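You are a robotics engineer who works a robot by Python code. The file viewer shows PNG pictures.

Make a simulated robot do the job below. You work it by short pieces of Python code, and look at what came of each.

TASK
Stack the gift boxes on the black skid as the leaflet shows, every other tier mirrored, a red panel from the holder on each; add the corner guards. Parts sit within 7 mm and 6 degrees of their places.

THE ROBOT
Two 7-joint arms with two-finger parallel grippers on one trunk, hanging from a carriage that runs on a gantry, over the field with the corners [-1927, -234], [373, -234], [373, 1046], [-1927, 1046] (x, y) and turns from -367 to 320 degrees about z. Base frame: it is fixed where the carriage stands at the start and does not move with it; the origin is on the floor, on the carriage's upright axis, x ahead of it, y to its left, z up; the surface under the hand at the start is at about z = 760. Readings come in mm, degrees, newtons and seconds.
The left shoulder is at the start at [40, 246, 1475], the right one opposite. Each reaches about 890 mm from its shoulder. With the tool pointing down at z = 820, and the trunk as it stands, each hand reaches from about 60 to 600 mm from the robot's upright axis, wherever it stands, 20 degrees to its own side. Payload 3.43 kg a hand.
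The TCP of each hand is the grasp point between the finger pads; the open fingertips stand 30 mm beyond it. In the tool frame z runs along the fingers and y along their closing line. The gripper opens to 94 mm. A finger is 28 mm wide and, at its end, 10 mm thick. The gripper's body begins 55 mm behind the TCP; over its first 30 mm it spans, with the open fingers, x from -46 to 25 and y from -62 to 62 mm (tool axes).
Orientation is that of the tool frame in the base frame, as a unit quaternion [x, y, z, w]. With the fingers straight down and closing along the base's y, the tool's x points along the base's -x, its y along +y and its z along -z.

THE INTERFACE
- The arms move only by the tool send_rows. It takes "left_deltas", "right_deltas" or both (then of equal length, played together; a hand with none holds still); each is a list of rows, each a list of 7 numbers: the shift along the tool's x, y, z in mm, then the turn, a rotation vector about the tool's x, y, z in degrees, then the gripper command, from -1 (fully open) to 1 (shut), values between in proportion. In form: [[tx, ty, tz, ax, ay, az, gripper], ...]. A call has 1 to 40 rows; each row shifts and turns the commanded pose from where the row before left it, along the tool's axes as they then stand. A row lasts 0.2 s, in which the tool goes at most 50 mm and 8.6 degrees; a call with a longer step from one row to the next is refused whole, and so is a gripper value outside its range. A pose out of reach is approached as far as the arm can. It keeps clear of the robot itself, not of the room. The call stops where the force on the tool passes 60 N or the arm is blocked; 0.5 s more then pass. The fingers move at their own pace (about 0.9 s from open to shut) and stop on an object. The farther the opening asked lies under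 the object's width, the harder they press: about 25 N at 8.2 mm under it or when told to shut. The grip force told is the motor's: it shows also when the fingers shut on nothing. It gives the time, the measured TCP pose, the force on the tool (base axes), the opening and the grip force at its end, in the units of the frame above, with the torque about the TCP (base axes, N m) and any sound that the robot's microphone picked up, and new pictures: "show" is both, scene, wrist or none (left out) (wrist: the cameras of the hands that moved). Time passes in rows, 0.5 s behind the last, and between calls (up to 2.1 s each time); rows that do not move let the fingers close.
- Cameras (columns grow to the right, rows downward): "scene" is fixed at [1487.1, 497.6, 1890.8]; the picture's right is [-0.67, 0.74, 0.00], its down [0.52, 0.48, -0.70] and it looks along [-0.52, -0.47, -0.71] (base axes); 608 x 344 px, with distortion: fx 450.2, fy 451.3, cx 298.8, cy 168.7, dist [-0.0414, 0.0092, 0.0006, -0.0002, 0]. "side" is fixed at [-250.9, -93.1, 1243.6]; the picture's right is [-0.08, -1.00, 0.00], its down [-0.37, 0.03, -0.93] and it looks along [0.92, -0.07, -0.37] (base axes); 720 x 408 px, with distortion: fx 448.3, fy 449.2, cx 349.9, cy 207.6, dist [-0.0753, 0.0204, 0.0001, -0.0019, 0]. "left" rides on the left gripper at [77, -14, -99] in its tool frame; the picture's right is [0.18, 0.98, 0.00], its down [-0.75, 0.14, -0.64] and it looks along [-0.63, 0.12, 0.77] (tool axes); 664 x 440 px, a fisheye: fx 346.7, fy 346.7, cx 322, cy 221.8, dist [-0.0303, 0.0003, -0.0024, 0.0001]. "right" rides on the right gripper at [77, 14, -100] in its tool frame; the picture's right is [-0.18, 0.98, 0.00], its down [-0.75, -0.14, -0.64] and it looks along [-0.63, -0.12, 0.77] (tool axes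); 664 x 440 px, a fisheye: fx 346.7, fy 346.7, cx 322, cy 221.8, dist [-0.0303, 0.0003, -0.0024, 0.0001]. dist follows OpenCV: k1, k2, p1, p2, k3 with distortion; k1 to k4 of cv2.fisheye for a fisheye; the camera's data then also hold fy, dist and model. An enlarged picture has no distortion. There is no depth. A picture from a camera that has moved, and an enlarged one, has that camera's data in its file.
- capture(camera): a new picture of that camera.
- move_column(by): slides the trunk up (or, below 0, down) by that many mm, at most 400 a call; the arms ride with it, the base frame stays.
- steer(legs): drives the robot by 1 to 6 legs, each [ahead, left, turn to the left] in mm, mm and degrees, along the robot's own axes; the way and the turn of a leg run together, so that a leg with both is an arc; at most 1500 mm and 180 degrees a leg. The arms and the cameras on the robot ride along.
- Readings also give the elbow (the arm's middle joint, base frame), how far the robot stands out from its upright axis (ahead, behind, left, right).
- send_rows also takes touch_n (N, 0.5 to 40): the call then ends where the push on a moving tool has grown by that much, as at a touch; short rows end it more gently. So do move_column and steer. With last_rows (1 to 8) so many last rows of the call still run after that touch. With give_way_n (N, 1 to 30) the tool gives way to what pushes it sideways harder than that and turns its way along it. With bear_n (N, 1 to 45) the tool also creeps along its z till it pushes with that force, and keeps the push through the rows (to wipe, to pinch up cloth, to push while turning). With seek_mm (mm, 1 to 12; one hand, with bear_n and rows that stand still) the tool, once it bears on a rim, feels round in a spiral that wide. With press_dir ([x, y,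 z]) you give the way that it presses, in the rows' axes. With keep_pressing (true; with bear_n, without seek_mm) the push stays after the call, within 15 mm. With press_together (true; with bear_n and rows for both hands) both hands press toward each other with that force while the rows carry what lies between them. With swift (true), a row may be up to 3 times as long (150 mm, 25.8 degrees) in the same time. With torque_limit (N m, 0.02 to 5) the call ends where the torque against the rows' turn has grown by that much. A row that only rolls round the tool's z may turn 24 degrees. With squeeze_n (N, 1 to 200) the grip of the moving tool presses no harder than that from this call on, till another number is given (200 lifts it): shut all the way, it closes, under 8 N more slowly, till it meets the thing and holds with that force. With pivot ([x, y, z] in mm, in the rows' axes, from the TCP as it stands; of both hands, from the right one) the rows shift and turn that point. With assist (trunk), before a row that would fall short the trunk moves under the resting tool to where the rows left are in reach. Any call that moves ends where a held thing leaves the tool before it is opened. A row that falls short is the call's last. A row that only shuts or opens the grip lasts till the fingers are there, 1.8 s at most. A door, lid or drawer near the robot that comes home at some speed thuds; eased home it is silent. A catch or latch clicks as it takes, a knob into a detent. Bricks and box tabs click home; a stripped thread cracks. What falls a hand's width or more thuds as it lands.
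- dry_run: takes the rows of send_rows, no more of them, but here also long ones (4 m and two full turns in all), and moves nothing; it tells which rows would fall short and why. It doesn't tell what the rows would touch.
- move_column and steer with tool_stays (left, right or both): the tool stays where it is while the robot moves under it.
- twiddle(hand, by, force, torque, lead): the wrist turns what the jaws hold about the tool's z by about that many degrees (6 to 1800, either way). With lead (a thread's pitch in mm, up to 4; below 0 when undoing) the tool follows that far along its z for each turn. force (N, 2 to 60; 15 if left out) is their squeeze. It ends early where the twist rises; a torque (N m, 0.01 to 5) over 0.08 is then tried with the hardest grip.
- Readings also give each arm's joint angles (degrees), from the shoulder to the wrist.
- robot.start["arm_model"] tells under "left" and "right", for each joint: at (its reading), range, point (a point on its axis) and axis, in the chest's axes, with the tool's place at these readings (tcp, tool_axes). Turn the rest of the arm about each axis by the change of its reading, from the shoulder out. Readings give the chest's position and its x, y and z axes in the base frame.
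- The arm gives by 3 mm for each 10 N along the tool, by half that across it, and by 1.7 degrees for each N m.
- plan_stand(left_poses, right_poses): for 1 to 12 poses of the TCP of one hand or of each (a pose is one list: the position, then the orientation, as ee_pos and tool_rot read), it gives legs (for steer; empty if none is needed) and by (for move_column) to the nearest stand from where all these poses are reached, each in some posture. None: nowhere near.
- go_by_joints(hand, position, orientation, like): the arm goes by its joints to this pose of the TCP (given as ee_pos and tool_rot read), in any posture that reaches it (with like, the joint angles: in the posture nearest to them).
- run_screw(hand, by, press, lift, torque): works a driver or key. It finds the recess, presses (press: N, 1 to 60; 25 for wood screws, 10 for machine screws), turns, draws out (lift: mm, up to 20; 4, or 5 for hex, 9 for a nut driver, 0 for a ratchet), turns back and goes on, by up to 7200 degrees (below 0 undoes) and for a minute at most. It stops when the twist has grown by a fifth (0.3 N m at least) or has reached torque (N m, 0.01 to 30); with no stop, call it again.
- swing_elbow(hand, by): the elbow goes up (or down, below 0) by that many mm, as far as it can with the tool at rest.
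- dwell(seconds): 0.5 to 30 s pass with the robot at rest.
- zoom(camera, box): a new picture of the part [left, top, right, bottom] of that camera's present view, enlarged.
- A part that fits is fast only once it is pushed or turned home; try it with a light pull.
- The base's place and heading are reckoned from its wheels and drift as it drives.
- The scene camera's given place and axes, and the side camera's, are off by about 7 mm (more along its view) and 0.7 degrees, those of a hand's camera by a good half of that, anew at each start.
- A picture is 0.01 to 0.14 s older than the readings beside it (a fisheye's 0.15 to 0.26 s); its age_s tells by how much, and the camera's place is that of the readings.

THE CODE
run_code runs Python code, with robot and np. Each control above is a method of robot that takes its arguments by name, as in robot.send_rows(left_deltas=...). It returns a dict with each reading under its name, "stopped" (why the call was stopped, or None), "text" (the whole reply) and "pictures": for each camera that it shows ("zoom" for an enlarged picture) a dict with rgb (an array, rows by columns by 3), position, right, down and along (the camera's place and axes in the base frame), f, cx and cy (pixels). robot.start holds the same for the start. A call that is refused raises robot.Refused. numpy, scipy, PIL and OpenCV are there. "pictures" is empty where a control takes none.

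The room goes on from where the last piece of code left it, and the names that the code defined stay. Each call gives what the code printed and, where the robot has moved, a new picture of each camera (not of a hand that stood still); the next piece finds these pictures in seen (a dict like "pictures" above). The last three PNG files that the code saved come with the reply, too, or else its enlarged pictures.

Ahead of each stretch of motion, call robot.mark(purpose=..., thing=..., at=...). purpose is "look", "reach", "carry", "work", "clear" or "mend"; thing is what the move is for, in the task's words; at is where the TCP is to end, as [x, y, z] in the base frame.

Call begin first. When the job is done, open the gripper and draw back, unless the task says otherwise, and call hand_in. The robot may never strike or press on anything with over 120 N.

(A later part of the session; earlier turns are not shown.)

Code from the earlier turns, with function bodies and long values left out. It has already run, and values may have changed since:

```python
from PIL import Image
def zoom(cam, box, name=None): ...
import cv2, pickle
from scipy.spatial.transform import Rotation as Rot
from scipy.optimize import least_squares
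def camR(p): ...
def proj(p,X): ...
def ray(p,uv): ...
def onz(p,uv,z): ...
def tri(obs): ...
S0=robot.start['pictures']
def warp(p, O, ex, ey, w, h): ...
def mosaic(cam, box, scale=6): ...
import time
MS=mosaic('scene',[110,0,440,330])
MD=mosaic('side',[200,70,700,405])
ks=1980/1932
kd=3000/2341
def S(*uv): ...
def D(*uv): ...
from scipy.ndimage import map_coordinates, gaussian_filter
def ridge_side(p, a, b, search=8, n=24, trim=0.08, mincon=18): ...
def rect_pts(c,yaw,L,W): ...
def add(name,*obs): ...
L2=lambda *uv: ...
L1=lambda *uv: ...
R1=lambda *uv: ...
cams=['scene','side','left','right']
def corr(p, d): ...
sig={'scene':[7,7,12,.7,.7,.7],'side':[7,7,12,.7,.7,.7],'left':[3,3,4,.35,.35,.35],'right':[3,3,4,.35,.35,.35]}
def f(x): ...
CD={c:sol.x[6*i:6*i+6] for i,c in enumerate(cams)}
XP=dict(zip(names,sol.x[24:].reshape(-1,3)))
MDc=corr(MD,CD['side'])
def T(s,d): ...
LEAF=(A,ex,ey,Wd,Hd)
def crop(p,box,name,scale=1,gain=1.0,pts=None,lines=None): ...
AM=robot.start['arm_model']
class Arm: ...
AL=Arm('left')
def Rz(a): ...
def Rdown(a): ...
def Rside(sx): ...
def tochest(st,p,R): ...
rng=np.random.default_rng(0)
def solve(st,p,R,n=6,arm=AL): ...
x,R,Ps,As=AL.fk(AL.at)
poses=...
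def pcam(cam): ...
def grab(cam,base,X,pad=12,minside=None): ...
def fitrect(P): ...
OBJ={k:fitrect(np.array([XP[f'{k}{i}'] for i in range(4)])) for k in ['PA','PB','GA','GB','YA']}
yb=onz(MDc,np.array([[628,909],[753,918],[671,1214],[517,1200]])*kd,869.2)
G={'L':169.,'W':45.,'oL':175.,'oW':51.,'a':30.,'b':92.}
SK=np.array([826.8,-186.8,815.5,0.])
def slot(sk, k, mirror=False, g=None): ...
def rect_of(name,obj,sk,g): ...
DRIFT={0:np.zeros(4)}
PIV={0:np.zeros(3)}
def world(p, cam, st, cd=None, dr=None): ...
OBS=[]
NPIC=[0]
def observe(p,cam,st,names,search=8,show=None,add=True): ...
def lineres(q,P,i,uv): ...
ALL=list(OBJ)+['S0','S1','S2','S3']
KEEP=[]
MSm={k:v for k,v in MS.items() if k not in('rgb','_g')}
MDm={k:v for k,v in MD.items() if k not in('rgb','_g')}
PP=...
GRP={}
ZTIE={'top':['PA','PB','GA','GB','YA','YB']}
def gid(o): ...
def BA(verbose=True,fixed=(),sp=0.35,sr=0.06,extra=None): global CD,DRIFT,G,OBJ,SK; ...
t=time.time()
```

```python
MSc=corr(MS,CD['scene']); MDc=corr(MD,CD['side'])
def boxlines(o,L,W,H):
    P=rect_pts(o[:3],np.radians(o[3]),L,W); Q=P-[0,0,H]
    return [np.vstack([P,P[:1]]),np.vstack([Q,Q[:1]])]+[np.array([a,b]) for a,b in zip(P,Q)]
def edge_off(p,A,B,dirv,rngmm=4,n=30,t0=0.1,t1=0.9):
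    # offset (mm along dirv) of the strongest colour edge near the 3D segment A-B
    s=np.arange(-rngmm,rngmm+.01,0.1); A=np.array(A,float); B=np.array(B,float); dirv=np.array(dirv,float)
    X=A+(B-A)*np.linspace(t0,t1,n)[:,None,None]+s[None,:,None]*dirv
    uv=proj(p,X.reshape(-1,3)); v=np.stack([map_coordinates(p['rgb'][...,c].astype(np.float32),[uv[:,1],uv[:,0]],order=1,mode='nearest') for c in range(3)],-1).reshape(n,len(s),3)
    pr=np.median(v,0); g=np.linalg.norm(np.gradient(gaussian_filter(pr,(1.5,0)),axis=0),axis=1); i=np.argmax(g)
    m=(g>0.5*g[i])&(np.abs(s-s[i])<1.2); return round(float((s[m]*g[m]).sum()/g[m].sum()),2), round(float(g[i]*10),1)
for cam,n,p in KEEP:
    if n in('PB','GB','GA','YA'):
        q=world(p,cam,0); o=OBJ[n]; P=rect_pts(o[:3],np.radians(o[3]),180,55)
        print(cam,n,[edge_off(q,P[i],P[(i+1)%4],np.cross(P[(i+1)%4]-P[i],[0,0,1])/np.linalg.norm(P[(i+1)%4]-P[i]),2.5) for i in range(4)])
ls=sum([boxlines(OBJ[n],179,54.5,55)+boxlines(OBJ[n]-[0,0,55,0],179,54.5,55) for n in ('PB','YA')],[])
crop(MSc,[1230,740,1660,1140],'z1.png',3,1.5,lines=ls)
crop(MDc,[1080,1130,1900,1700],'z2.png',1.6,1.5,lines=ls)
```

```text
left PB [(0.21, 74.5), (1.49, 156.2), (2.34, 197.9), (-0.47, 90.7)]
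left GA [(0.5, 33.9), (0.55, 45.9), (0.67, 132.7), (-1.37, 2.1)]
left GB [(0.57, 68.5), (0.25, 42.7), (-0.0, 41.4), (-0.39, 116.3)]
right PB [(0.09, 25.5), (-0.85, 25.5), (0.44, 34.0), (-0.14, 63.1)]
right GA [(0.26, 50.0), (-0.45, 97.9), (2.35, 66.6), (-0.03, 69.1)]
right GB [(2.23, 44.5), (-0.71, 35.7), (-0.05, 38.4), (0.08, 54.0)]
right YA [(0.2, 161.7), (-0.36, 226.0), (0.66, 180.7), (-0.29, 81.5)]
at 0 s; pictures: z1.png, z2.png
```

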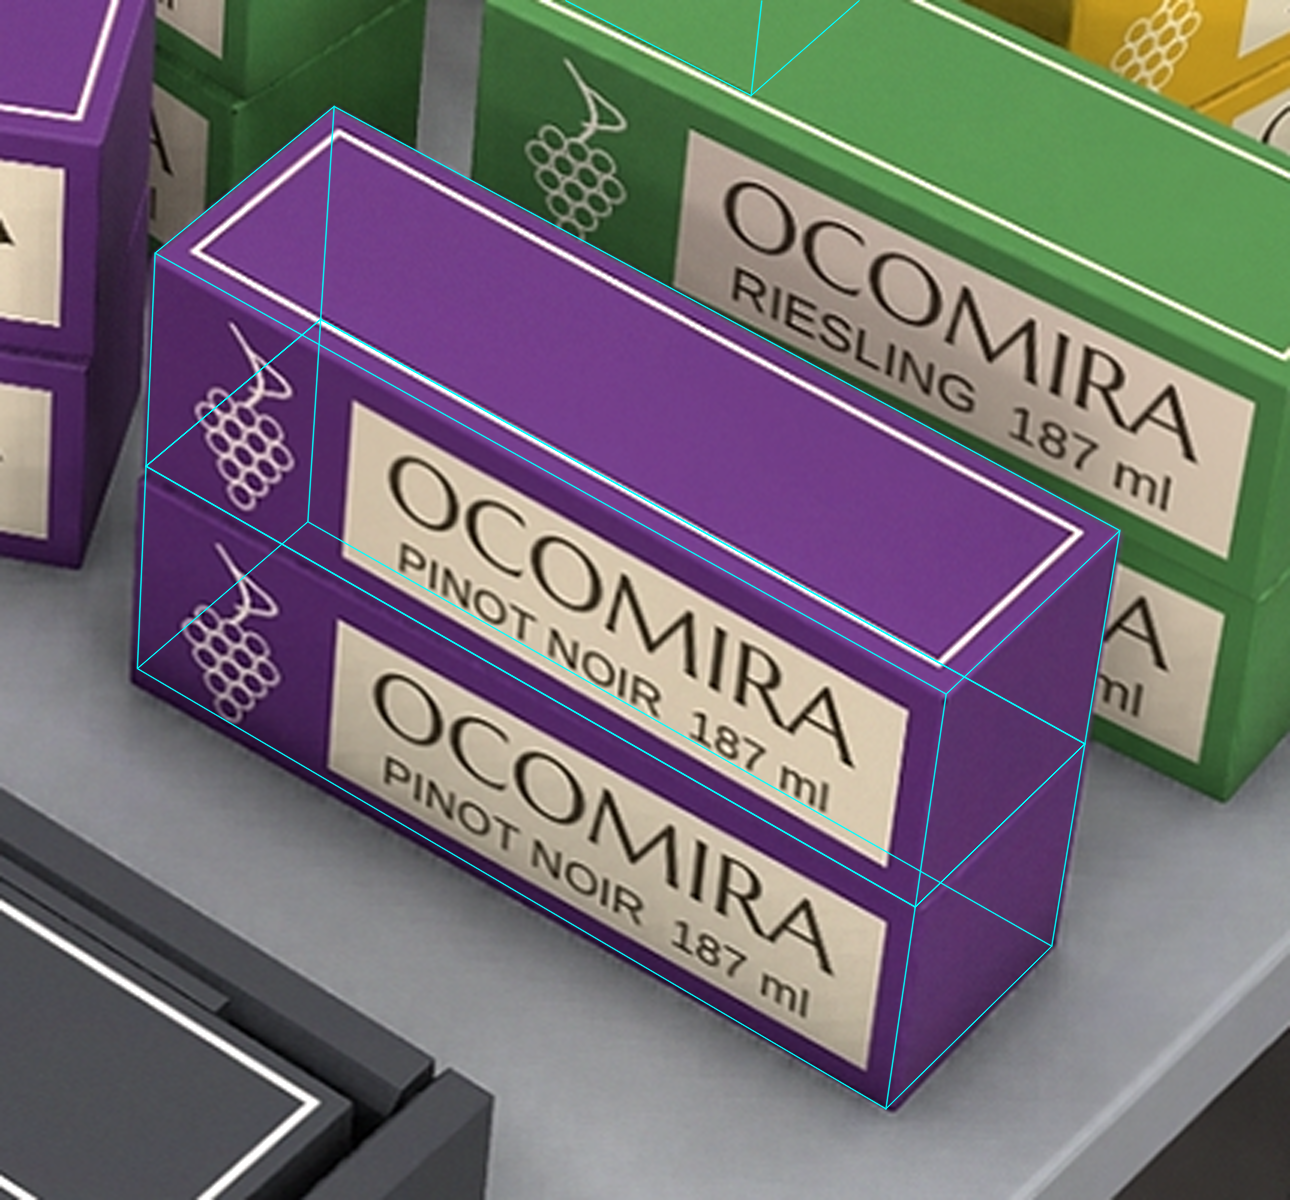

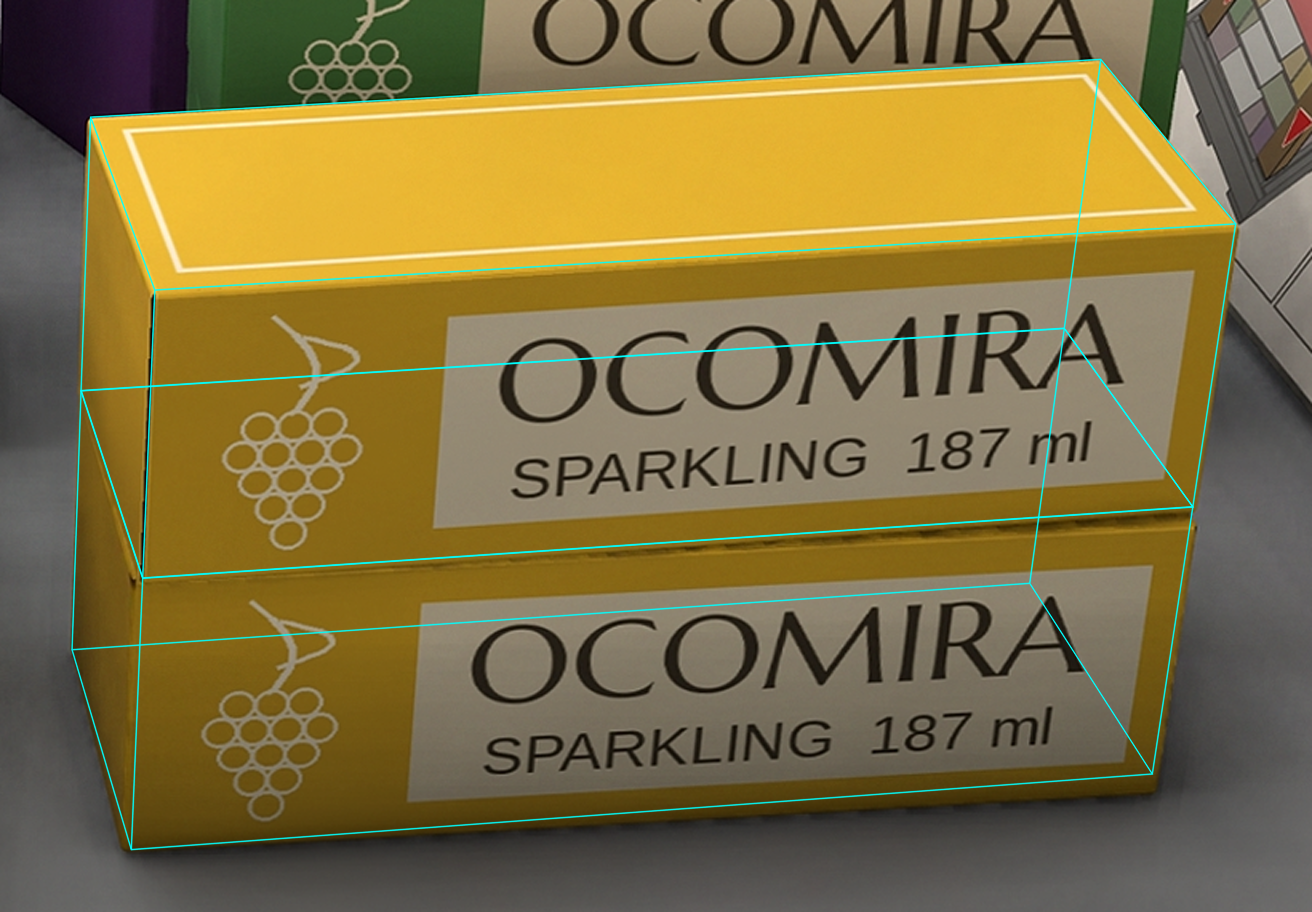

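```python
def T(s,d):
    X,r=tri([(MSc,np.array(s)*ks),(MDc,np.array(d)*kd)]); return X,round(r[0],1)
crop(MSc,[100,980,830,1880],'z1.png',2,1.4)
crop(MSc,[400,580,920,1100],'z2.png',3,1.2)
crop(MDc,[600,90,1900,900],'z3.png',1.4,1.8)
print('leaflet2 corner',T((1403,354),(1950,1498)))
r=robot.plan_stand(left_poses=[list(p)+list(Rot.from_matrix(R).as_quat()) for k,(p,R) in poses.items() if k in('PA','GA','YA','YB','back','front','pan3','pan3up','lay+','lay3+','G4','gpl')])
print(r)
```

```text
leaflet2 corner (array([ 135.64, -439.42,  840.87]), np.float64(0.5))
{'stopped': None, 'text': 'legs: [[373.1, -150.0, 0.0], [0.0, 0.0, -60.0]]\nby: -100.0', 'legs': [[373.1, -150.0, 0.0], [0.0, 0.0, -60.0]], 'by': -100.0, 'pictures': {}}
at 0 s; pictures: scene, side, z1.png, z2.png, z3.png
```

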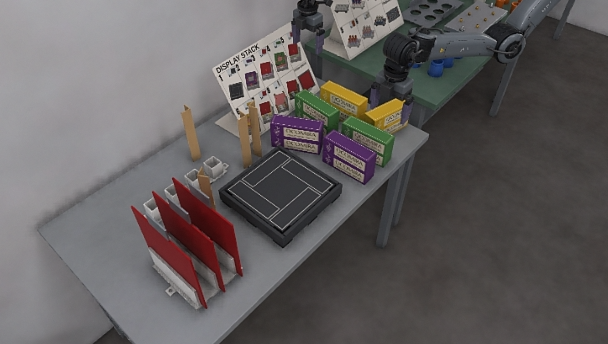

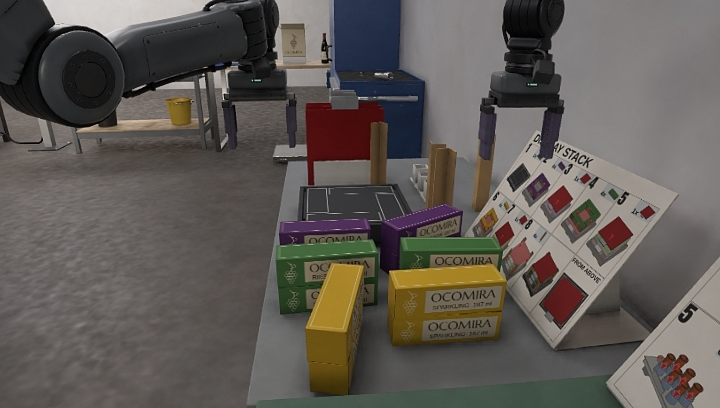

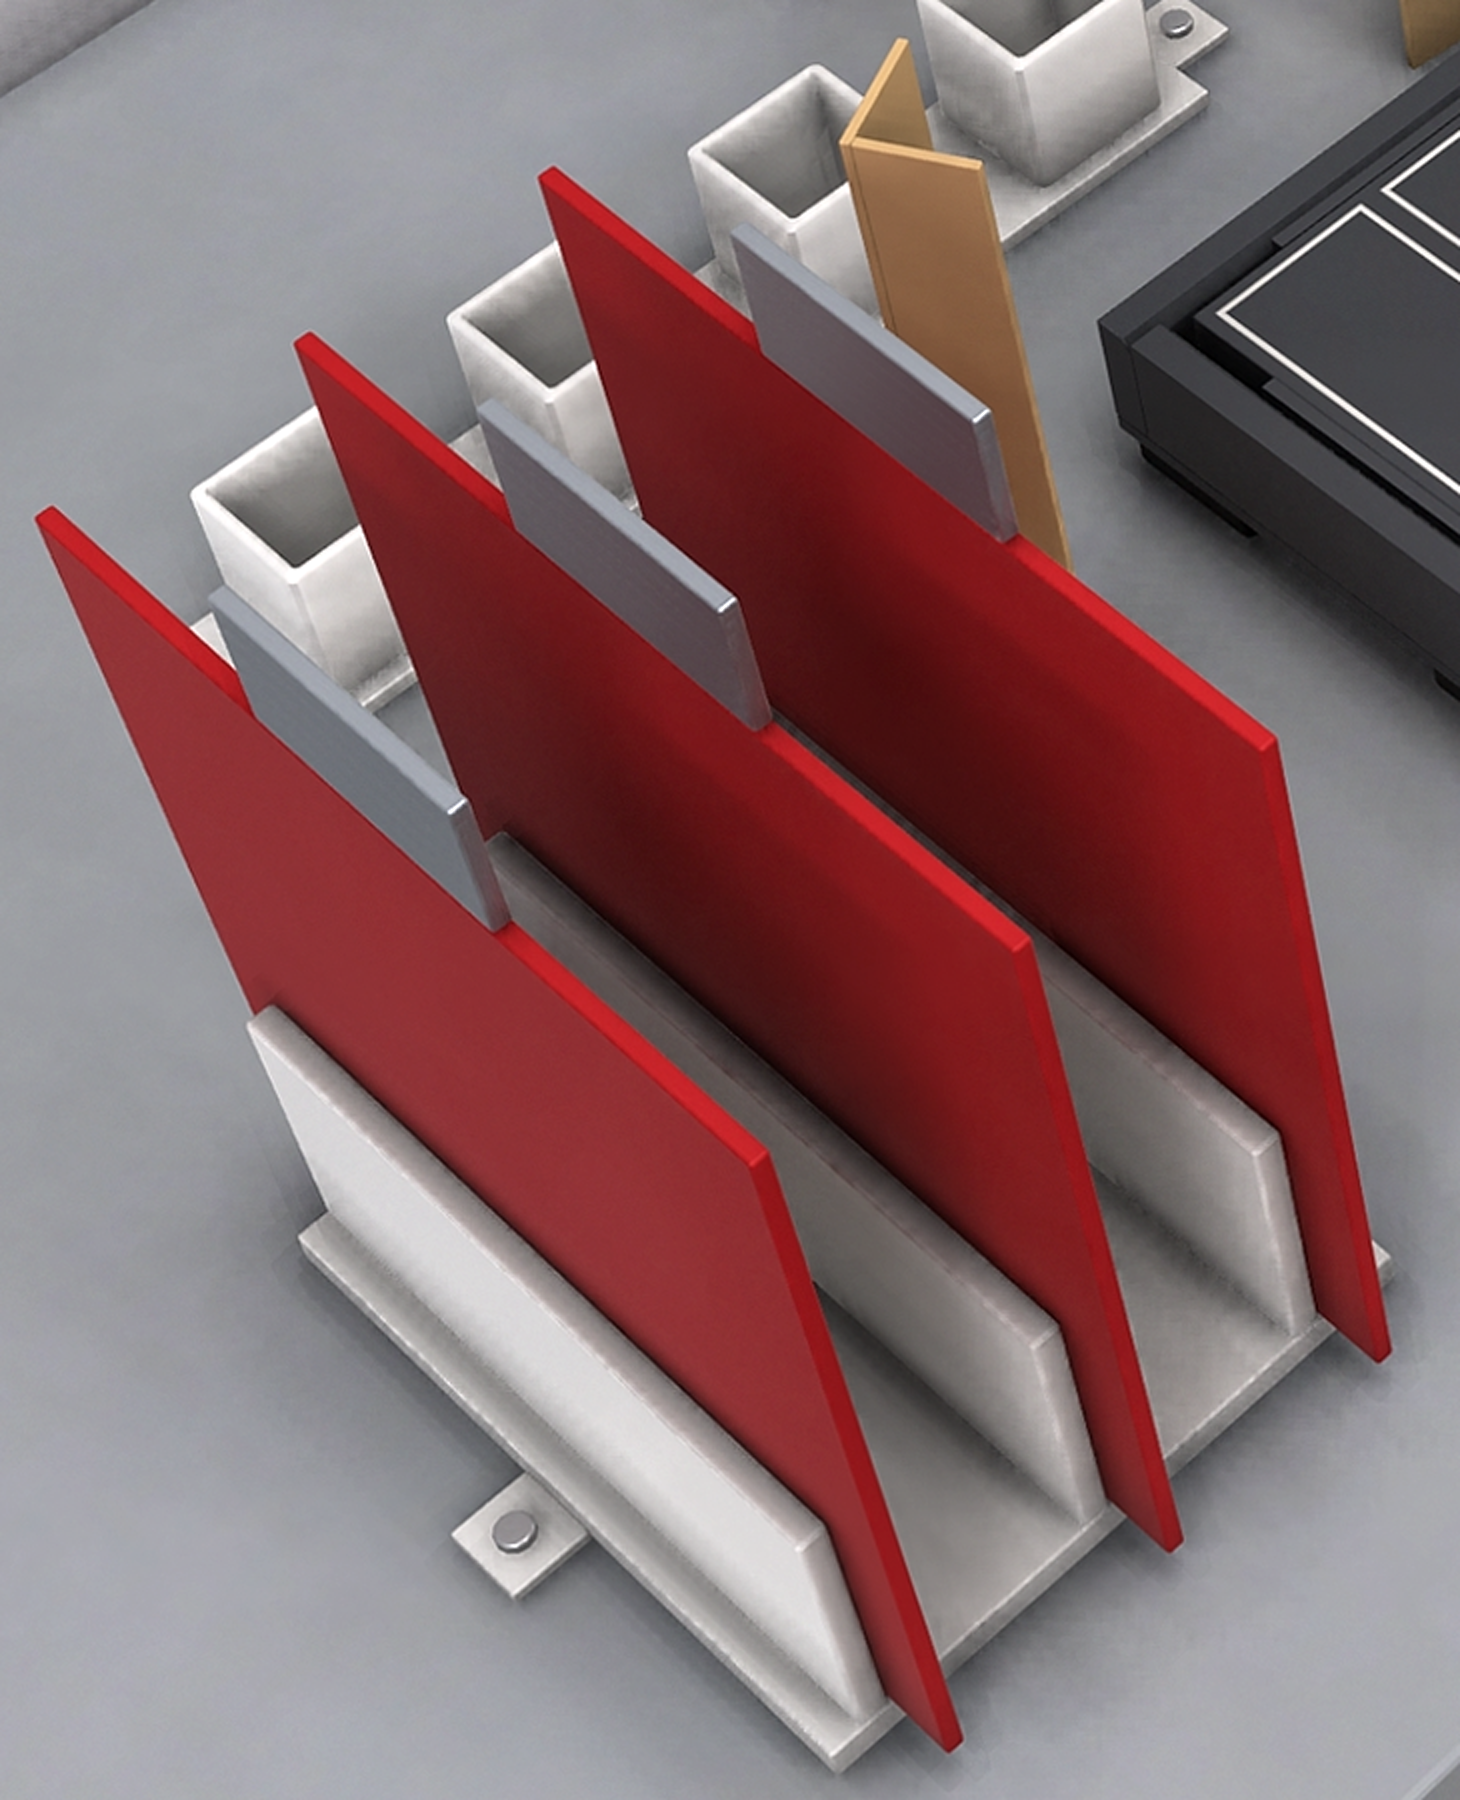

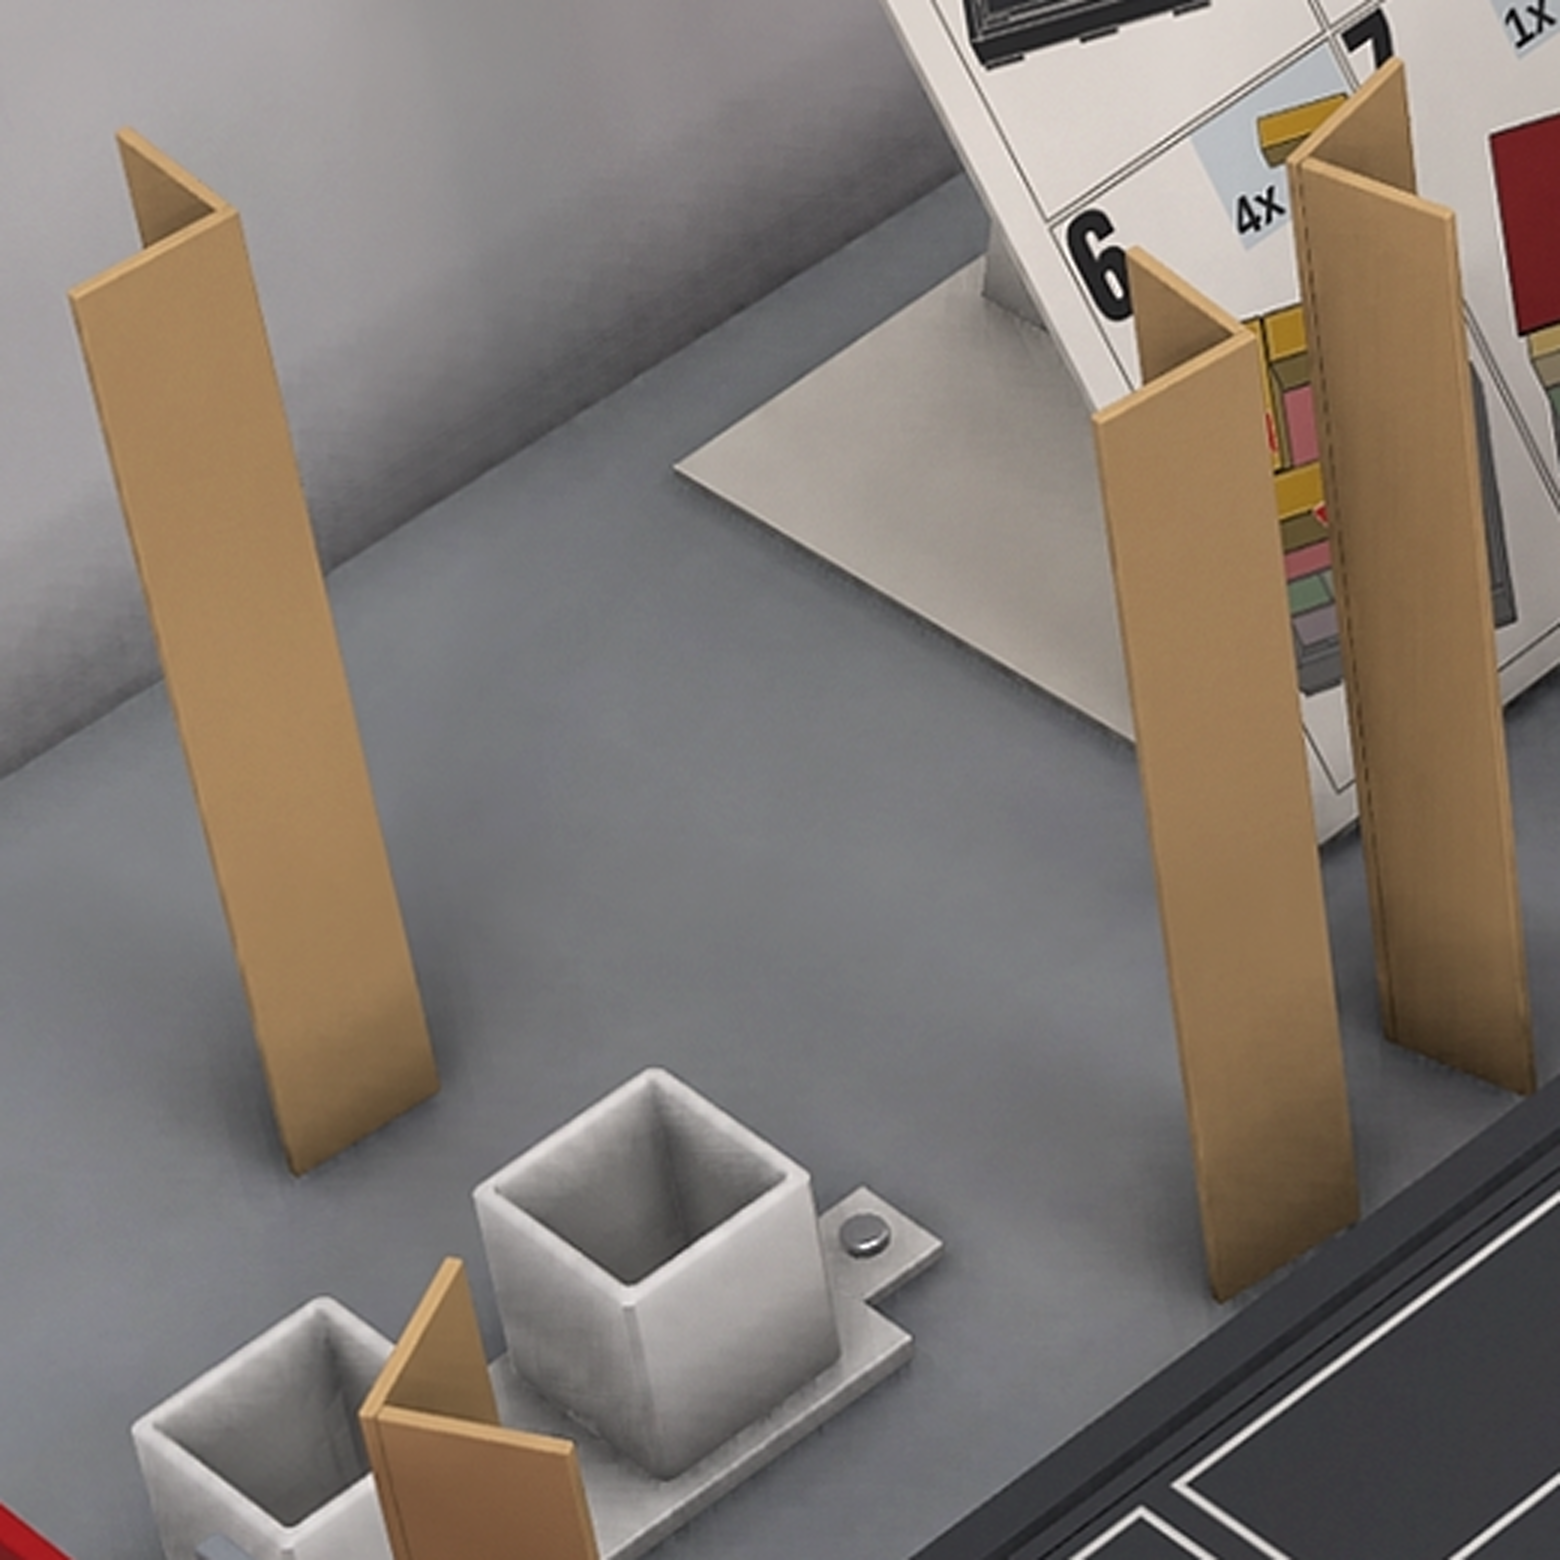

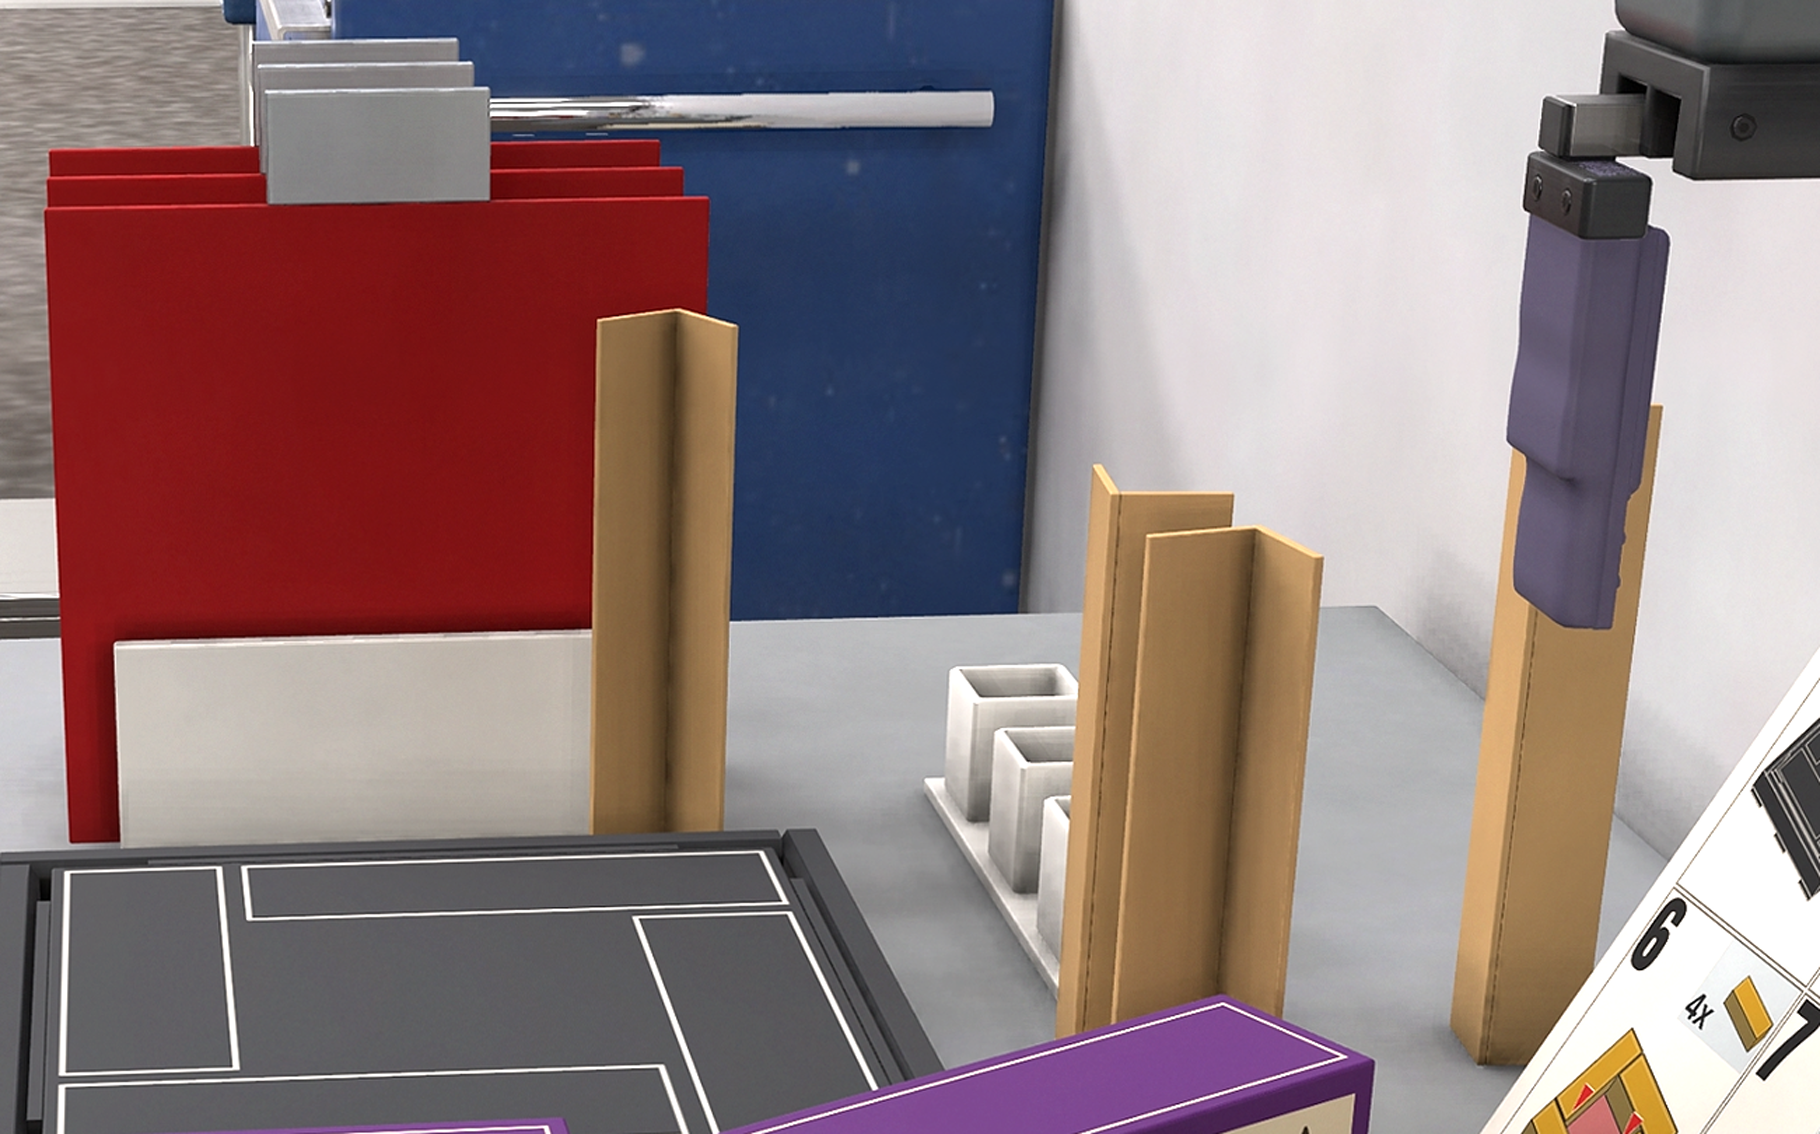

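```python
SC=corr(S0['scene'],CD['scene']); SD=corr(S0['side'],CD['side'])
print('leaf2 bottom', onz(MSc,np.array([[1403,354],[1725,133]])*ks,841))
print('green edge', onz(MSc,np.array([[1140,257],[1907,612]])*ks,839), onz(MDc,np.array([[265,1558],[1980,1452]])*kd,839))
p=zoom('scene',[290,0,608,180],'z1.png')
sc=lambda u,v,x0,y0,s:np.array([x0+u/s,y0+v/s])
# holder wall top corner (panel 1, -x wall not seen); +x walls
for (ut,vt),(ub,vb) in [((1262,1153),(1293,1335)),((1040,1348),(1086,1522)),((800,1550),(858,1722))]:
    B=onz(MSc,sc(ub,vb,100,980,2),767)[0]; d=ray(MSc,sc(ut,vt,100,980,2))[0]; t=((B-MSc['position'])[:2]@d[:2])/(d[:2]@d[:2]); print('holder wall',B,MSc['position']+t*d)
print('panel bottoms',[onz(MSc,sc(u,v,100,980,2),767.5)[0] for u,v in[(1380,1362),(1391,1352),(1171,1552),(1183,1542),(951,1752),(962,1741)]])
print('panel tops',[onz(MSc,sc(u,v,100,980,2),1006.8)[0] for u,v in[(1263,752),(1278,738),(539,177),(553,166),(1016,952),(1031,938),(752,1168),(769,1153),(35,517),(51,506)]])
print('tab tops',[onz(MSc,sc(u,v,100,980,2),1046.8)[0] for u,v in[(974,422),(992,407),(731,233),(746,222),(720,610),(737,595),(451,812),(468,796)]])
GT={'G4':[(237,213),(70,293),(128,127)],'G2':[(1255,335),(1094,417),(1140,245)],'G3':[(1288,160),(1393,57),(1449,218)],'G1':[(361,1416),(447,1255),(571,1454)]}
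for k,v in GT.items():
    P=np.array([onz(MSc,sc(u,w,400,580,3),979.6)[0] for u,w in v]); print(k,P.round(1).tolist(),[ (np.linalg.norm(P[i]-P[0]).round(1),np.degrees(np.arctan2(*(P[i]-P[0])[1::-1])).round(1)) for i in(1,2)])
print('feet',onz(MSc,sc(440,1092,400,580,3),759.3),onz(MSc,sc(298,1178,400,580,3),759.3),onz(MSc,sc(1361,1220,400,580,3),759.3),onz(MSc,sc(1220,1306,400,580,3),759.3))
print('table back/wall',onz(SC,[[38,231],[100,187],[200,123]],759), onz(SC,[[430,135],[230,335]],759))
```

```text
leaf2 bottom [[ 136.24 -438.62  841.  ]
 [-286.1  -438.62  841.  ]]
green edge [[ 158.76 -669.56  839.  ]
 [ 159.02  -18.02  839.  ]] [[ 152.59  -16.45  839.  ]
 [ 152.3  -459.46  839.  ]]
holder wall [1123.1   -86.72  767.  ] [1121.72  -85.85  844.52]
holder wall [1187.56  -86.36  767.  ] [1187.13  -86.13  843.19]
holder wall [1253.86  -87.09  767.  ] [1253.21  -86.82  843.99]
panel bottoms [array([1114.59,  -65.88,  767.5 ]), array([1111.06,  -65.89,  767.5 ]), array([1179.8 ,  -65.83,  767.5 ]), array([1176.3 ,  -65.66,  767.5 ]), array([1244.82,  -65.77,  767.5 ]), array([1241.5 ,  -65.96,  767.5 ])]
panel tops [array([1115.28,  -64.99, 1006.8 ]), array([1110.89,  -65.32, 1006.8 ]), array([1115.11, -303.84, 1006.8 ]), array([1110.98, -304.21, 1006.8 ]), array([1180.22,  -65.28, 1006.8 ]), array([1176.1,  -65.6, 1006.8]), array([1245.72,  -65.18, 1006.8 ]), array([1241.47,  -65.38, 1006.8 ]), array([1245.39, -304.47, 1006.8 ]), array([1241.45, -304.5 , 1006.8 ])]
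tab tops [array([1115.14, -145.48, 1046.8 ]), array([1110.1 , -145.81, 1046.8 ]), array([1115.22, -224.  , 1046.8 ]), array([1111.15, -224.1 , 1046.8 ]), array([1180.07, -145.8 , 1046.8 ]), array([1175.46, -146.27, 1046.8 ]), array([1245.12, -145.57, 1046.8 ]), array([1240.66, -146.2 , 1046.8 ])]
G4 [[876.6, -532.7, 979.6], [910.5, -537.2, 979.6], [873.9, -567.3, 979.6]] [(np.float64(34.2), np.float64(-7.4)), (np.float64(34.7), np.float64(-94.4))]
G2 [[779.7, -370.5, 979.6], [813.7, -375.3, 979.6], [775.9, -404.2, 979.6]] [(np.float64(34.3), np.float64(-8.1)), (np.float64(33.9), np.float64(-96.5))]
G3 [[741.6, -401.9, 979.6], [708.0, -409.3, 979.6], [734.2, -368.2, 979.6]] [(np.float64(34.4), np.float64(-167.5)), (np.float64(34.5), np.float64(102.5))]
G1 [[1050.9, -284.6, 979.6], [1019.8, -301.6, 979.6], [1034.7, -254.2, 979.6]] [(np.float64(35.4), np.float64(-151.4)), (np.float64(34.5), np.float64(118.1))]
feet [[ 877.31 -531.56  759.3 ]] [[ 911.34 -533.83  759.3 ]] [[ 781.03 -368.39  759.3 ]] [[ 815.34 -372.11  759.3 ]]
table back/wall [[1428.49 -664.85  759.  ]
 [1197.89 -680.99  759.  ]
 [ 758.61 -683.07  759.  ]] [[ 231.75   20.97  759.  ]
 [1249.18   31.21  759.  ]]
at 0 s; pictures: z1.png
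```

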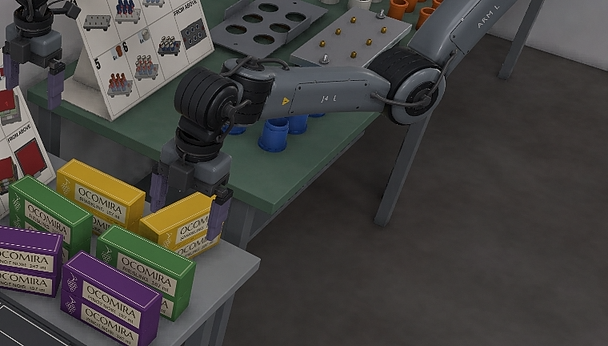

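```python
from scipy.spatial.transform import Slerp
ZT=759.4; BL,BW,BH=180.,55.,55.15; PT=4.0
def gcmd(w): return float(np.clip(1-2*w/94.,-1,1))
def smooth(t): t=np.clip(t,0,1); return t*t*(3-2*t)
def rounded(P,rad,step=1.5):
    P=[np.array(p,float) for p in P]; out=[P[0]]
    def line(a,b):
        n=max(1,int(np.linalg.norm(b-a)/step)); out.extend(a+(b-a)*t for t in np.linspace(0,1,n+1)[1:])
    for i in range(1,len(P)-1):
        r=rad[i-1]; r0,r1=(r if np.ndim(r) else (r,r))
        a=P[i]+(P[i-1]-P[i])*min(r0/np.linalg.norm(P[i-1]-P[i]),1); b=P[i]+(P[i+1]-P[i])*min(r1/np.linalg.norm(P[i+1]-P[i]),1)
        if np.linalg.norm(a-out[-1])>1e-6 and (a-out[-1])@(P[i]-P[i-1])>0: line(out[-1],a)
        a=out[-1]
        out.extend((1-t)**2*a+2*t*(1-t)*P[i]+t*t*b for t in np.linspace(0,1,max(4,int((r0+r1)/step)))[1:])
    if np.linalg.norm(P[-1]-out[-1])>1e-9: line(out[-1],P[-1])
    return np.array(out)
def mkpath(P,rad,R0,R1,turn=(0,0),yaw=None):
    # positions with rounded corners; the turn runs from turn[0] mm after the start to turn[1] mm before the end
    X=rounded(P,rad); s=np.r_[0,np.cumsum(np.linalg.norm(np.diff(X,axis=0),axis=1))]
    t=np.clip((s-turn[0])/max(s[-1]-turn[0]-turn[1],1e-6),0,1); u=0.5*smooth(t)+0.5*t
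    if yaw is None: Rs=Slerp([0,1],Rot.from_matrix([R0,R1]))(u).as_matrix()
    else:
        Rs=Slerp([0,1],Rot.from_matrix([R0,Rz(-yaw)@R1]))(u).as_matrix(); Rs=np.array([Rz(yaw*a)@r for a,r in zip(u,Rs)])
    return X,Rs
def timed(X,Rs,v=44,w=7.8,acc=13,slow=None,v0=0):
    # resample into rows; slow=(mm at start, speed, mm at end, speed)
    dx=np.linalg.norm(np.diff(X,axis=0),axis=1); rr=Rot.from_matrix(Rs); dr=np.degrees((rr[:-1].inv()*rr[1:]).magnitude())
    ds=np.maximum(np.maximum(dx,dr*v/w),1e-6); s=np.r_[0,np.cumsum(ds)]; sx=np.r_[0,np.cumsum(dx)]
    lim=np.full(len(s),float(v))
    if slow:
        lim[sx<slow[0]]=slow[1]; m=sx>sx[-1]-slow[2]; lim[m]=np.minimum(lim[m],slow[3])
    if len(X)>4:
        tv=np.diff(X,axis=0)/ds[:,None]; k=np.linalg.norm(np.diff(tv,axis=0),axis=1)/(0.5*(ds[1:]+ds[:-1])); k=gaussian_filter(k,2)
        lim[1:-1]=np.minimum(lim[1:-1],np.sqrt(1.6*acc/np.maximum(k,1e-6)))
    lim[0]=max(v0,1.0); lim[-1]=1.0
    for i in range(1,len(s)): lim[i]=min(lim[i],np.sqrt(lim[i-1]**2+2*acc*ds[i-1]))
    for i in range(len(s)-2,-1,-1): lim[i]=min(lim[i],np.sqrt(lim[i+1]**2+2*acc*ds[i]))
    tt=np.r_[0,np.cumsum(2*ds/(lim[1:]+lim[:-1]))]; n=max(1,int(np.ceil(tt[-1]))); ti=np.linspace(0,tt[-1],n+1)
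    si=np.minimum(np.interp(ti,tt,s),s[-1])
    return np.stack([np.interp(si,s,X[:,j]) for j in range(3)],1),Slerp(s,rr)(si).as_matrix()
def torows(X,Rs,g):
    g=np.broadcast_to(g,len(X)-1)
    return [[float(a) for a in np.r_[Rs[i].T@(X[i+1]-X[i]),np.degrees(Rot.from_matrix(Rs[i].T@Rs[i+1]).as_rotvec()),g[i]]] for i in range(len(X)-1)]
# clearance model
def boxpts(lo,hi,st=7):
    ax=[np.linspace(a,b,max(2,int(np.ceil((b-a)/st))+1)) for a,b in zip(lo,hi)]; g=np.stack(np.meshgrid(*ax,indexing='ij'),-1).reshape(-1,3)
    return g[(np.isclose(g,lo)|np.isclose(g,hi)).any(1)]
def handpts(w,side=-1,st=8):
    h=w/2; P=[]
    for s in(1,-1):
        P+=[boxpts([-14,h,5],[14,h+10,30],st)*[1,s,1],boxpts([-14,h,-55],[14,h+17,5],st)*[1,s,1]]
    P+=[boxpts([-46,-62,-85],[25,62,-55],st*1.4),boxpts([-46,-57,-120],[35,57,-85],st*1.4),boxpts([55,14*side-22,-135],[100,14*side+22,-80],st*1.4),boxpts([-48,-48,-245],[48,48,-120],st*2)]
    return np.vstack(P)
def obb(c,yaw,dims,R=None): return (np.array(c,float),Rz(yaw) if R is None else R,np.array(dims,float)/2)
def sdist(P,o):
    q=np.abs((P-o[0])@o[1])-o[2]; return np.linalg.norm(np.maximum(q,0),axis=-1)+np.minimum(q.max(-1),0)
def guardobbs(c,a,ztop):
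    # outer corner c, first leg along a, second along a+90
    R=Rz(a); c=np.array([c[0],c[1],ztop-110]); return [obb(c+R@[17.5,1.5,0],a,[35,3,220]),obb(c+R@[1.5,17.5,0],a,[3,35,220])]
GUARD={'G1':[1050.9,-284.6,118.3],'G2':[779.7,-370.5,-97.2],'G3':[741.6,-401.9,102.5],'G4':[876.6,-532.7,-96]}
PANX=[1113.,1178.1,1243.4]; PANY=-184.7
W={}
W['table']=[obb([830,-330,ZT-15],0,[1210,720,30])]; W['wall']=[obb([500,-760,1200],0,[3000,100,2000])]; W['green']=[obb([-400,-345,824],0,[1120,660,32])]
W['skid']=[obb([827,-185,788],0,[282,282,56])]; W['cups']=[obb([1030,-440,787],0,[330,70,56])]
A_,ex,ey,Wd,Hd=LEAF; Rl=np.array([ex,ey,np.cross(ex,ey)]).T
W['leaf']=[obb(A_+ex*Wd/2+ey*Hd/2,0,[Wd,Hd,8],Rl)]; W['leaf2']=[obb([-75,-513,972],0,[424,304,8],Rot.from_euler('x',-60.5,degrees=True).as_matrix())]
W['holder']=[obb([x,PANY,802],0,[24,200,85]) for x in PANX]
for i,x in enumerate(PANX): W[f'pan{i}']=[obb([x,PANY,887.2],0,[4,239,239]),obb([x,PANY,1027],0,[5,80,40])]
for k,g in GUARD.items(): W[k]=guardobbs(g[:2],g[2],979.6)
for k in ZTIE['top']:
    o=OBJ[k]; W[k]=[obb(o[:3]-[0,0,BH/2],o[3],[BL,BW,BH])]; W[k+'2']=[obb(o[:3]-[0,0,BH*1.5],o[3],[BL+4,BW+4,BH])]
def clear(X,Rs,P,skip=(),Wd=None,top=4):
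    Wd=Wd or W; Q=np.einsum('nij,mj->nmi',Rs,P)+X[:,None]; lo=Q.min((0,1)); hi=Q.max((0,1)); out={}
    for k,v in Wd.items():
        if k in skip: continue
        best=(1e9,0)
        for o in v:
            e=np.abs(o[1])@o[2]
            if (o[0]-e>hi+90).any() or (o[0]+e<lo-90).any(): continue
            d=sdist(Q,o).min(1); best=min(best,(round(float(d.min()),1),int(d.argmin())))
        out[k]=best
    return sorted(out.items(),key=lambda a:a[1])[:top]
def legpath(v,th,n=30):
    t=np.linspace(1e-6,1,n); a=np.radians(th)*t; s=np.sin(a)/a*t; c=(1-np.cos(a))/a*t
    return np.stack([s*v[0]-c*v[1],c*v[0]+s*v[1],0*t],1),np.degrees(a)
def legfor(d,th):
    a=np.radians(th); return np.linalg.solve([[np.sin(a)/a,-(1-np.cos(a))/a],[(1-np.cos(a))/a,np.sin(a)/a]],d)
for st in[(370,40,-90),(370,80,-90),(370,120,-90),(370,60,-100)]:
    v=legfor(st[:2],st[2]); c,a=legpath(v,st[2])
    for h,sd in(('left',-1),('right',1)):
        X=np.array([ci+Rz(ai)@robot.start[h+'_ee_pos'] for ci,ai in zip(c,a)]); Rs=np.array([Rz(ai)@Rdown(180) for ai in a])
        print(st,v,h,X[-1],clear(X,Rs,handpts(94,sd),top=3))
poses={'GA':((472,-336,805),Rdown(85)),'YA':((361,-298,805),Rdown(90)),'YB':((326,-120,805),Rdown(166)),'YBup':((400,-120,1060),Rdown(166)),
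'front':((857,-93,1050),Rdown(180)),'right':((735,-155,1050),Rdown(90)),'gfr':((700,-55,1075),Rdown(90)),
'pan3':((1243,-185,1042),Rdown(90)),'pan3up':((1243,-185,1150),Rdown(90)),
'lay-':((827,-29,873),Rside(-1)),'lay3-':((827,10,1020),Rside(-1)),
'G4':((890,-535,995),Rdown(90)),'G4up':((890,-535,1070),Rdown(90))}
for st in [(370,40,-90,1475),(370,80,-90,1475),(370,120,-90,1475),(370,80,-100,1475),(370,80,-80,1475),(370,40,-80,1475),(370,80,-90,1440),(370,40,-90,1510),(370,0,-80,1510)]:
    print(st,{k:round(float(solve(st,p,R,n=5)[0])) for k,(p,R) in poses.items()})
```

```text
(370, 40, -90) [259.18 322.01] left [ 370.6 -503.8 1072. ] [('leaf', (87.5, 29)), ('G3', (153.3, 19)), ('table', (1000000000.0, 0))]
(370, 40, -90) [259.18 322.01] right [ -46.2 -386.7 1076.2] [('leaf2', (5.4, 16)), ('leaf', (72.6, 8)), ('table', (1000000000.0, 0))]
(370, 80, -90) [227.77 353.43] left [ 370.6 -463.8 1072. ] [('leaf', (122.2, 29)), ('G3', (170.6, 19)), ('table', (1000000000.0, 0))]
(370, 80, -90) [227.77 353.43] right [ -46.2 -346.7 1076.2] [('leaf2', (20.1, 15)), ('leaf', (82.5, 8)), ('table', (1000000000.0, 0))]
(370, 120, -90) [196.35 384.85] left [ 370.6 -423.8 1072. ] [('leaf', (157.0, 29)), ('G3', (189.3, 20)), ('table', (1000000000.0, 0))]
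(370, 120, -90) [196.35 384.85] right [ -46.2 -306.7 1076.2] [('leaf2', (34.7, 14)), ('leaf', (91.6, 7)), ('table', (1000000000.0, 0))]
(370, 60, -100) [218.57 366.82] left [ 276.16 -475.64 1072.  ] [('leaf2', (100.2, 29)), ('leaf', (107.1, 29)), ('G3', (188.9, 17))]
(370, 60, -100) [218.57 366.82] right [-113.97 -287.95 1076.2 ] [('leaf2', (13.8, 13)), ('leaf', (80.6, 7)), ('table', (1000000000.0, 0))]
(370, 40, -90, 1475) {'GA': 36, 'YA': 27, 'YB': 25, 'YBup': 13, 'front': 16, 'right': 6, 'gfr': -113, 'pan3': 22, 'pan3up': 20, 'lay-': 29, 'lay3-': 11, 'G4': 30, 'G4up': 20}
(370, 80, -90, 1475) {'GA': 34, 'YA': 23, 'YB': 24, 'YBup': 16, 'front': 16, 'right': 11, 'gfr': -81, 'pan3': -14, 'pan3up': 20, 'lay-': 31, 'lay3-': 15, 'G4': 19, 'G4up': 24}
(370, 120, -90, 1475) {'GA': 30, 'YA': 19, 'YB': 21, 'YBup': -6, 'front': 19, 'right': 16, 'gfr': -48, 'pan3': -31, 'pan3up': 20, 'lay-': 34, 'lay3-': 17, 'G4': -47, 'G4up': -8}
(370, 80, -100, 1475) {'GA': 37, 'YA': 31, 'YB': 31, 'YBup': 5, 'front': 17, 'right': 7, 'gfr': -100, 'pan3': -7, 'pan3up': 37, 'lay-': 28, 'lay3-': 12, 'G4': 29, 'G4up': 22}
(370, 80, -80, 1475) {'GA': 25, 'YA': 14, 'YB': 21, 'YBup': 17, 'front': 19, 'right': 16, 'gfr': -47, 'pan3': -32, 'pan3up': 21, 'lay-': 36, 'lay3-': 19, 'G4': -66, 'G4up': -12}
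(370, 40, -80, 1475) {'GA': 30, 'YA': 19, 'YB': 23, 'YBup': 3, 'front': 16, 'right': 7, 'gfr': -83, 'pan3': -11, 'pan3up': 20, 'lay-': 34, 'lay3-': 15, 'G4': 16, 'G4up': 24}
(370, 80, -90, 1440) {'GA': 28, 'YA': 23, 'YB': 24, 'YBup': 12, 'front': 14, 'right': 6, 'gfr': -135, 'pan3': 22, 'pan3up': 18, 'lay-': 26, 'lay3-': 14, 'G4': 25, 'G4up': 25}
(370, 40, -90, 1510) {'GA': 37, 'YA': 23, 'YB': 22, 'YBup': 15, 'front': 16, 'right': 11, 'gfr': -43, 'pan3': -18, 'pan3up': 25, 'lay-': 26, 'lay3-': 13, 'G4': 28, 'G4up': 26}
(370, 0, -80, 1510) {'GA': 31, 'YA': 20, 'YB': 22, 'YBup': 10, 'front': 17, 'right': 12, 'gfr': -45, 'pan3': -14, 'pan3up': 22, 'lay-': 27, 'lay3-': 14, 'G4': 33, 'G4up': 29}
at 0 s; pictures: none, as the robot has not moved
```

```python
ST=(370,55,-90,1475)
def cur(r,h='left'): return np.array(r[h+'_ee_pos'],float),Rot.from_quat(r[h+'_tool_rot']).as_matrix()
def emu(st,seq):
    p0,R0=cur(robot.start); Rb=Rz(st[2])
    X=[Rb@p0+[st[0],st[1],0]]; Rs=[Rb@R0]
    for p,R in seq: X.append(np.array(p,float)-[0,0,st[3]-1475]); Rs.append(R)
    return robot.dry_run(left_deltas=torows(np.array(X),np.array(Rs),0))['text']
D_=Rdown
seq=[((574,-107,960),D_(91)),((574,-107,860),D_(91)),((574,-107,960),D_(91)),((919,-215,960),D_(90)),((919,-215,862),D_(90)),((919,-215,930),D_(90)),((574,-107,930),D_(91)),((574,-107,805),D_(91)),((574,-107,930),D_(91)),((857,-93,930),D_(180)),((857,-93,862),D_(180)),((857,-93,930),D_(180)),((604,-315,930),D_(118))]
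print(emu(ST,seq))
for sx in(1,-1):
  seq=[((797,-277,930),D_(180)),((900,-200,1100),D_(120)),((1243,-185,1100),D_(90)),((1243,-185,1042),D_(90)),((1243,-185,1140),D_(90)),((1000,-100,1150),Slerp([0,1],Rot.from_matrix([D_(90),Rside(sx)]))(0.5).as_matrix()),((827,-29,1030),Rside(sx)),((827,-29,873),Rside(sx)),((827,20,873),Rside(sx)),((700,-50,1000),Slerp([0,1],Rot.from_matrix([D_(90),Rside(sx)]))(0.5).as_matrix()),((470,-107,950),D_(93))]
  print(sx,emu(ST,seq))
seq=[((361,-298,930),D_(90)),((361,-298,805),D_(90)),((361,-298,1050),D_(90)),((735,-155,1050),D_(90)),((735,-155,980),D_(90)),((735,-155,1030),D_(90)),((326,-120,1000),D_(166)),((326,-120,805),D_(166)),((326,-120,1000),D_(166)),((857,-93,1050),D_(180))]
print(emu(ST,seq))
seq=[((890,-535,1070),D_(90)),((890,-535,995),D_(90)),((890,-535,1070),D_(90)),((950,-310,1070),D_(90)),((700,-310,1070),D_(90)),((1000,-310,1070),D_(90)),((950,-60,1070),D_(90)),((700,-60,1070),D_(90))]
print(emu(ST,seq))
```

```text
left hand would fall short: row 4, 8, 10 (row 4: the arm would meet the robot's body; short by 249.0 mm and 1.0 degrees; another posture of the arm reaches the last pose; with assist the robot looks for a place from which the rows are in reach)
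1 left hand would fall short: row 2, 3, 4, 5, 6, 7, 8, 9, 10, 11 (row 2: the arm would meet the robot's body; short by 102.0 mm and 29.0 degrees; another posture of the arm reaches the last pose; with assist the robot looks for a place from which the rows are in reach)
-1 left hand would fall short: row 2, 3, 4, 5, 6, 7, 8, 9, 10, 11 (row 2: the arm would meet the robot's body; short by 102.0 mm and 29.0 degrees; another posture of the arm reaches the last pose; with assist the robot looks for a place from which the rows are in reach)
left hand would fall short: row 4, 5, 6, 7, 10 (row 4: the arm would meet the robot's body; short by 243.0 mm and 0.0 degrees; another posture of the arm reaches the last pose; with assist the robot looks for a place from which the rows are in reach)
left hand would fall short: row 1, 2, 4, 5, 6, 7, 8 (row 1: the arm would meet the robot's body; short by 355.0 mm and 0.0 degrees; the last pose is in reach with the trunk moved by 50.0 mm; with assist the robot looks for a place from which the rows are in reach)
at 0 s; pictures: scene, side
```

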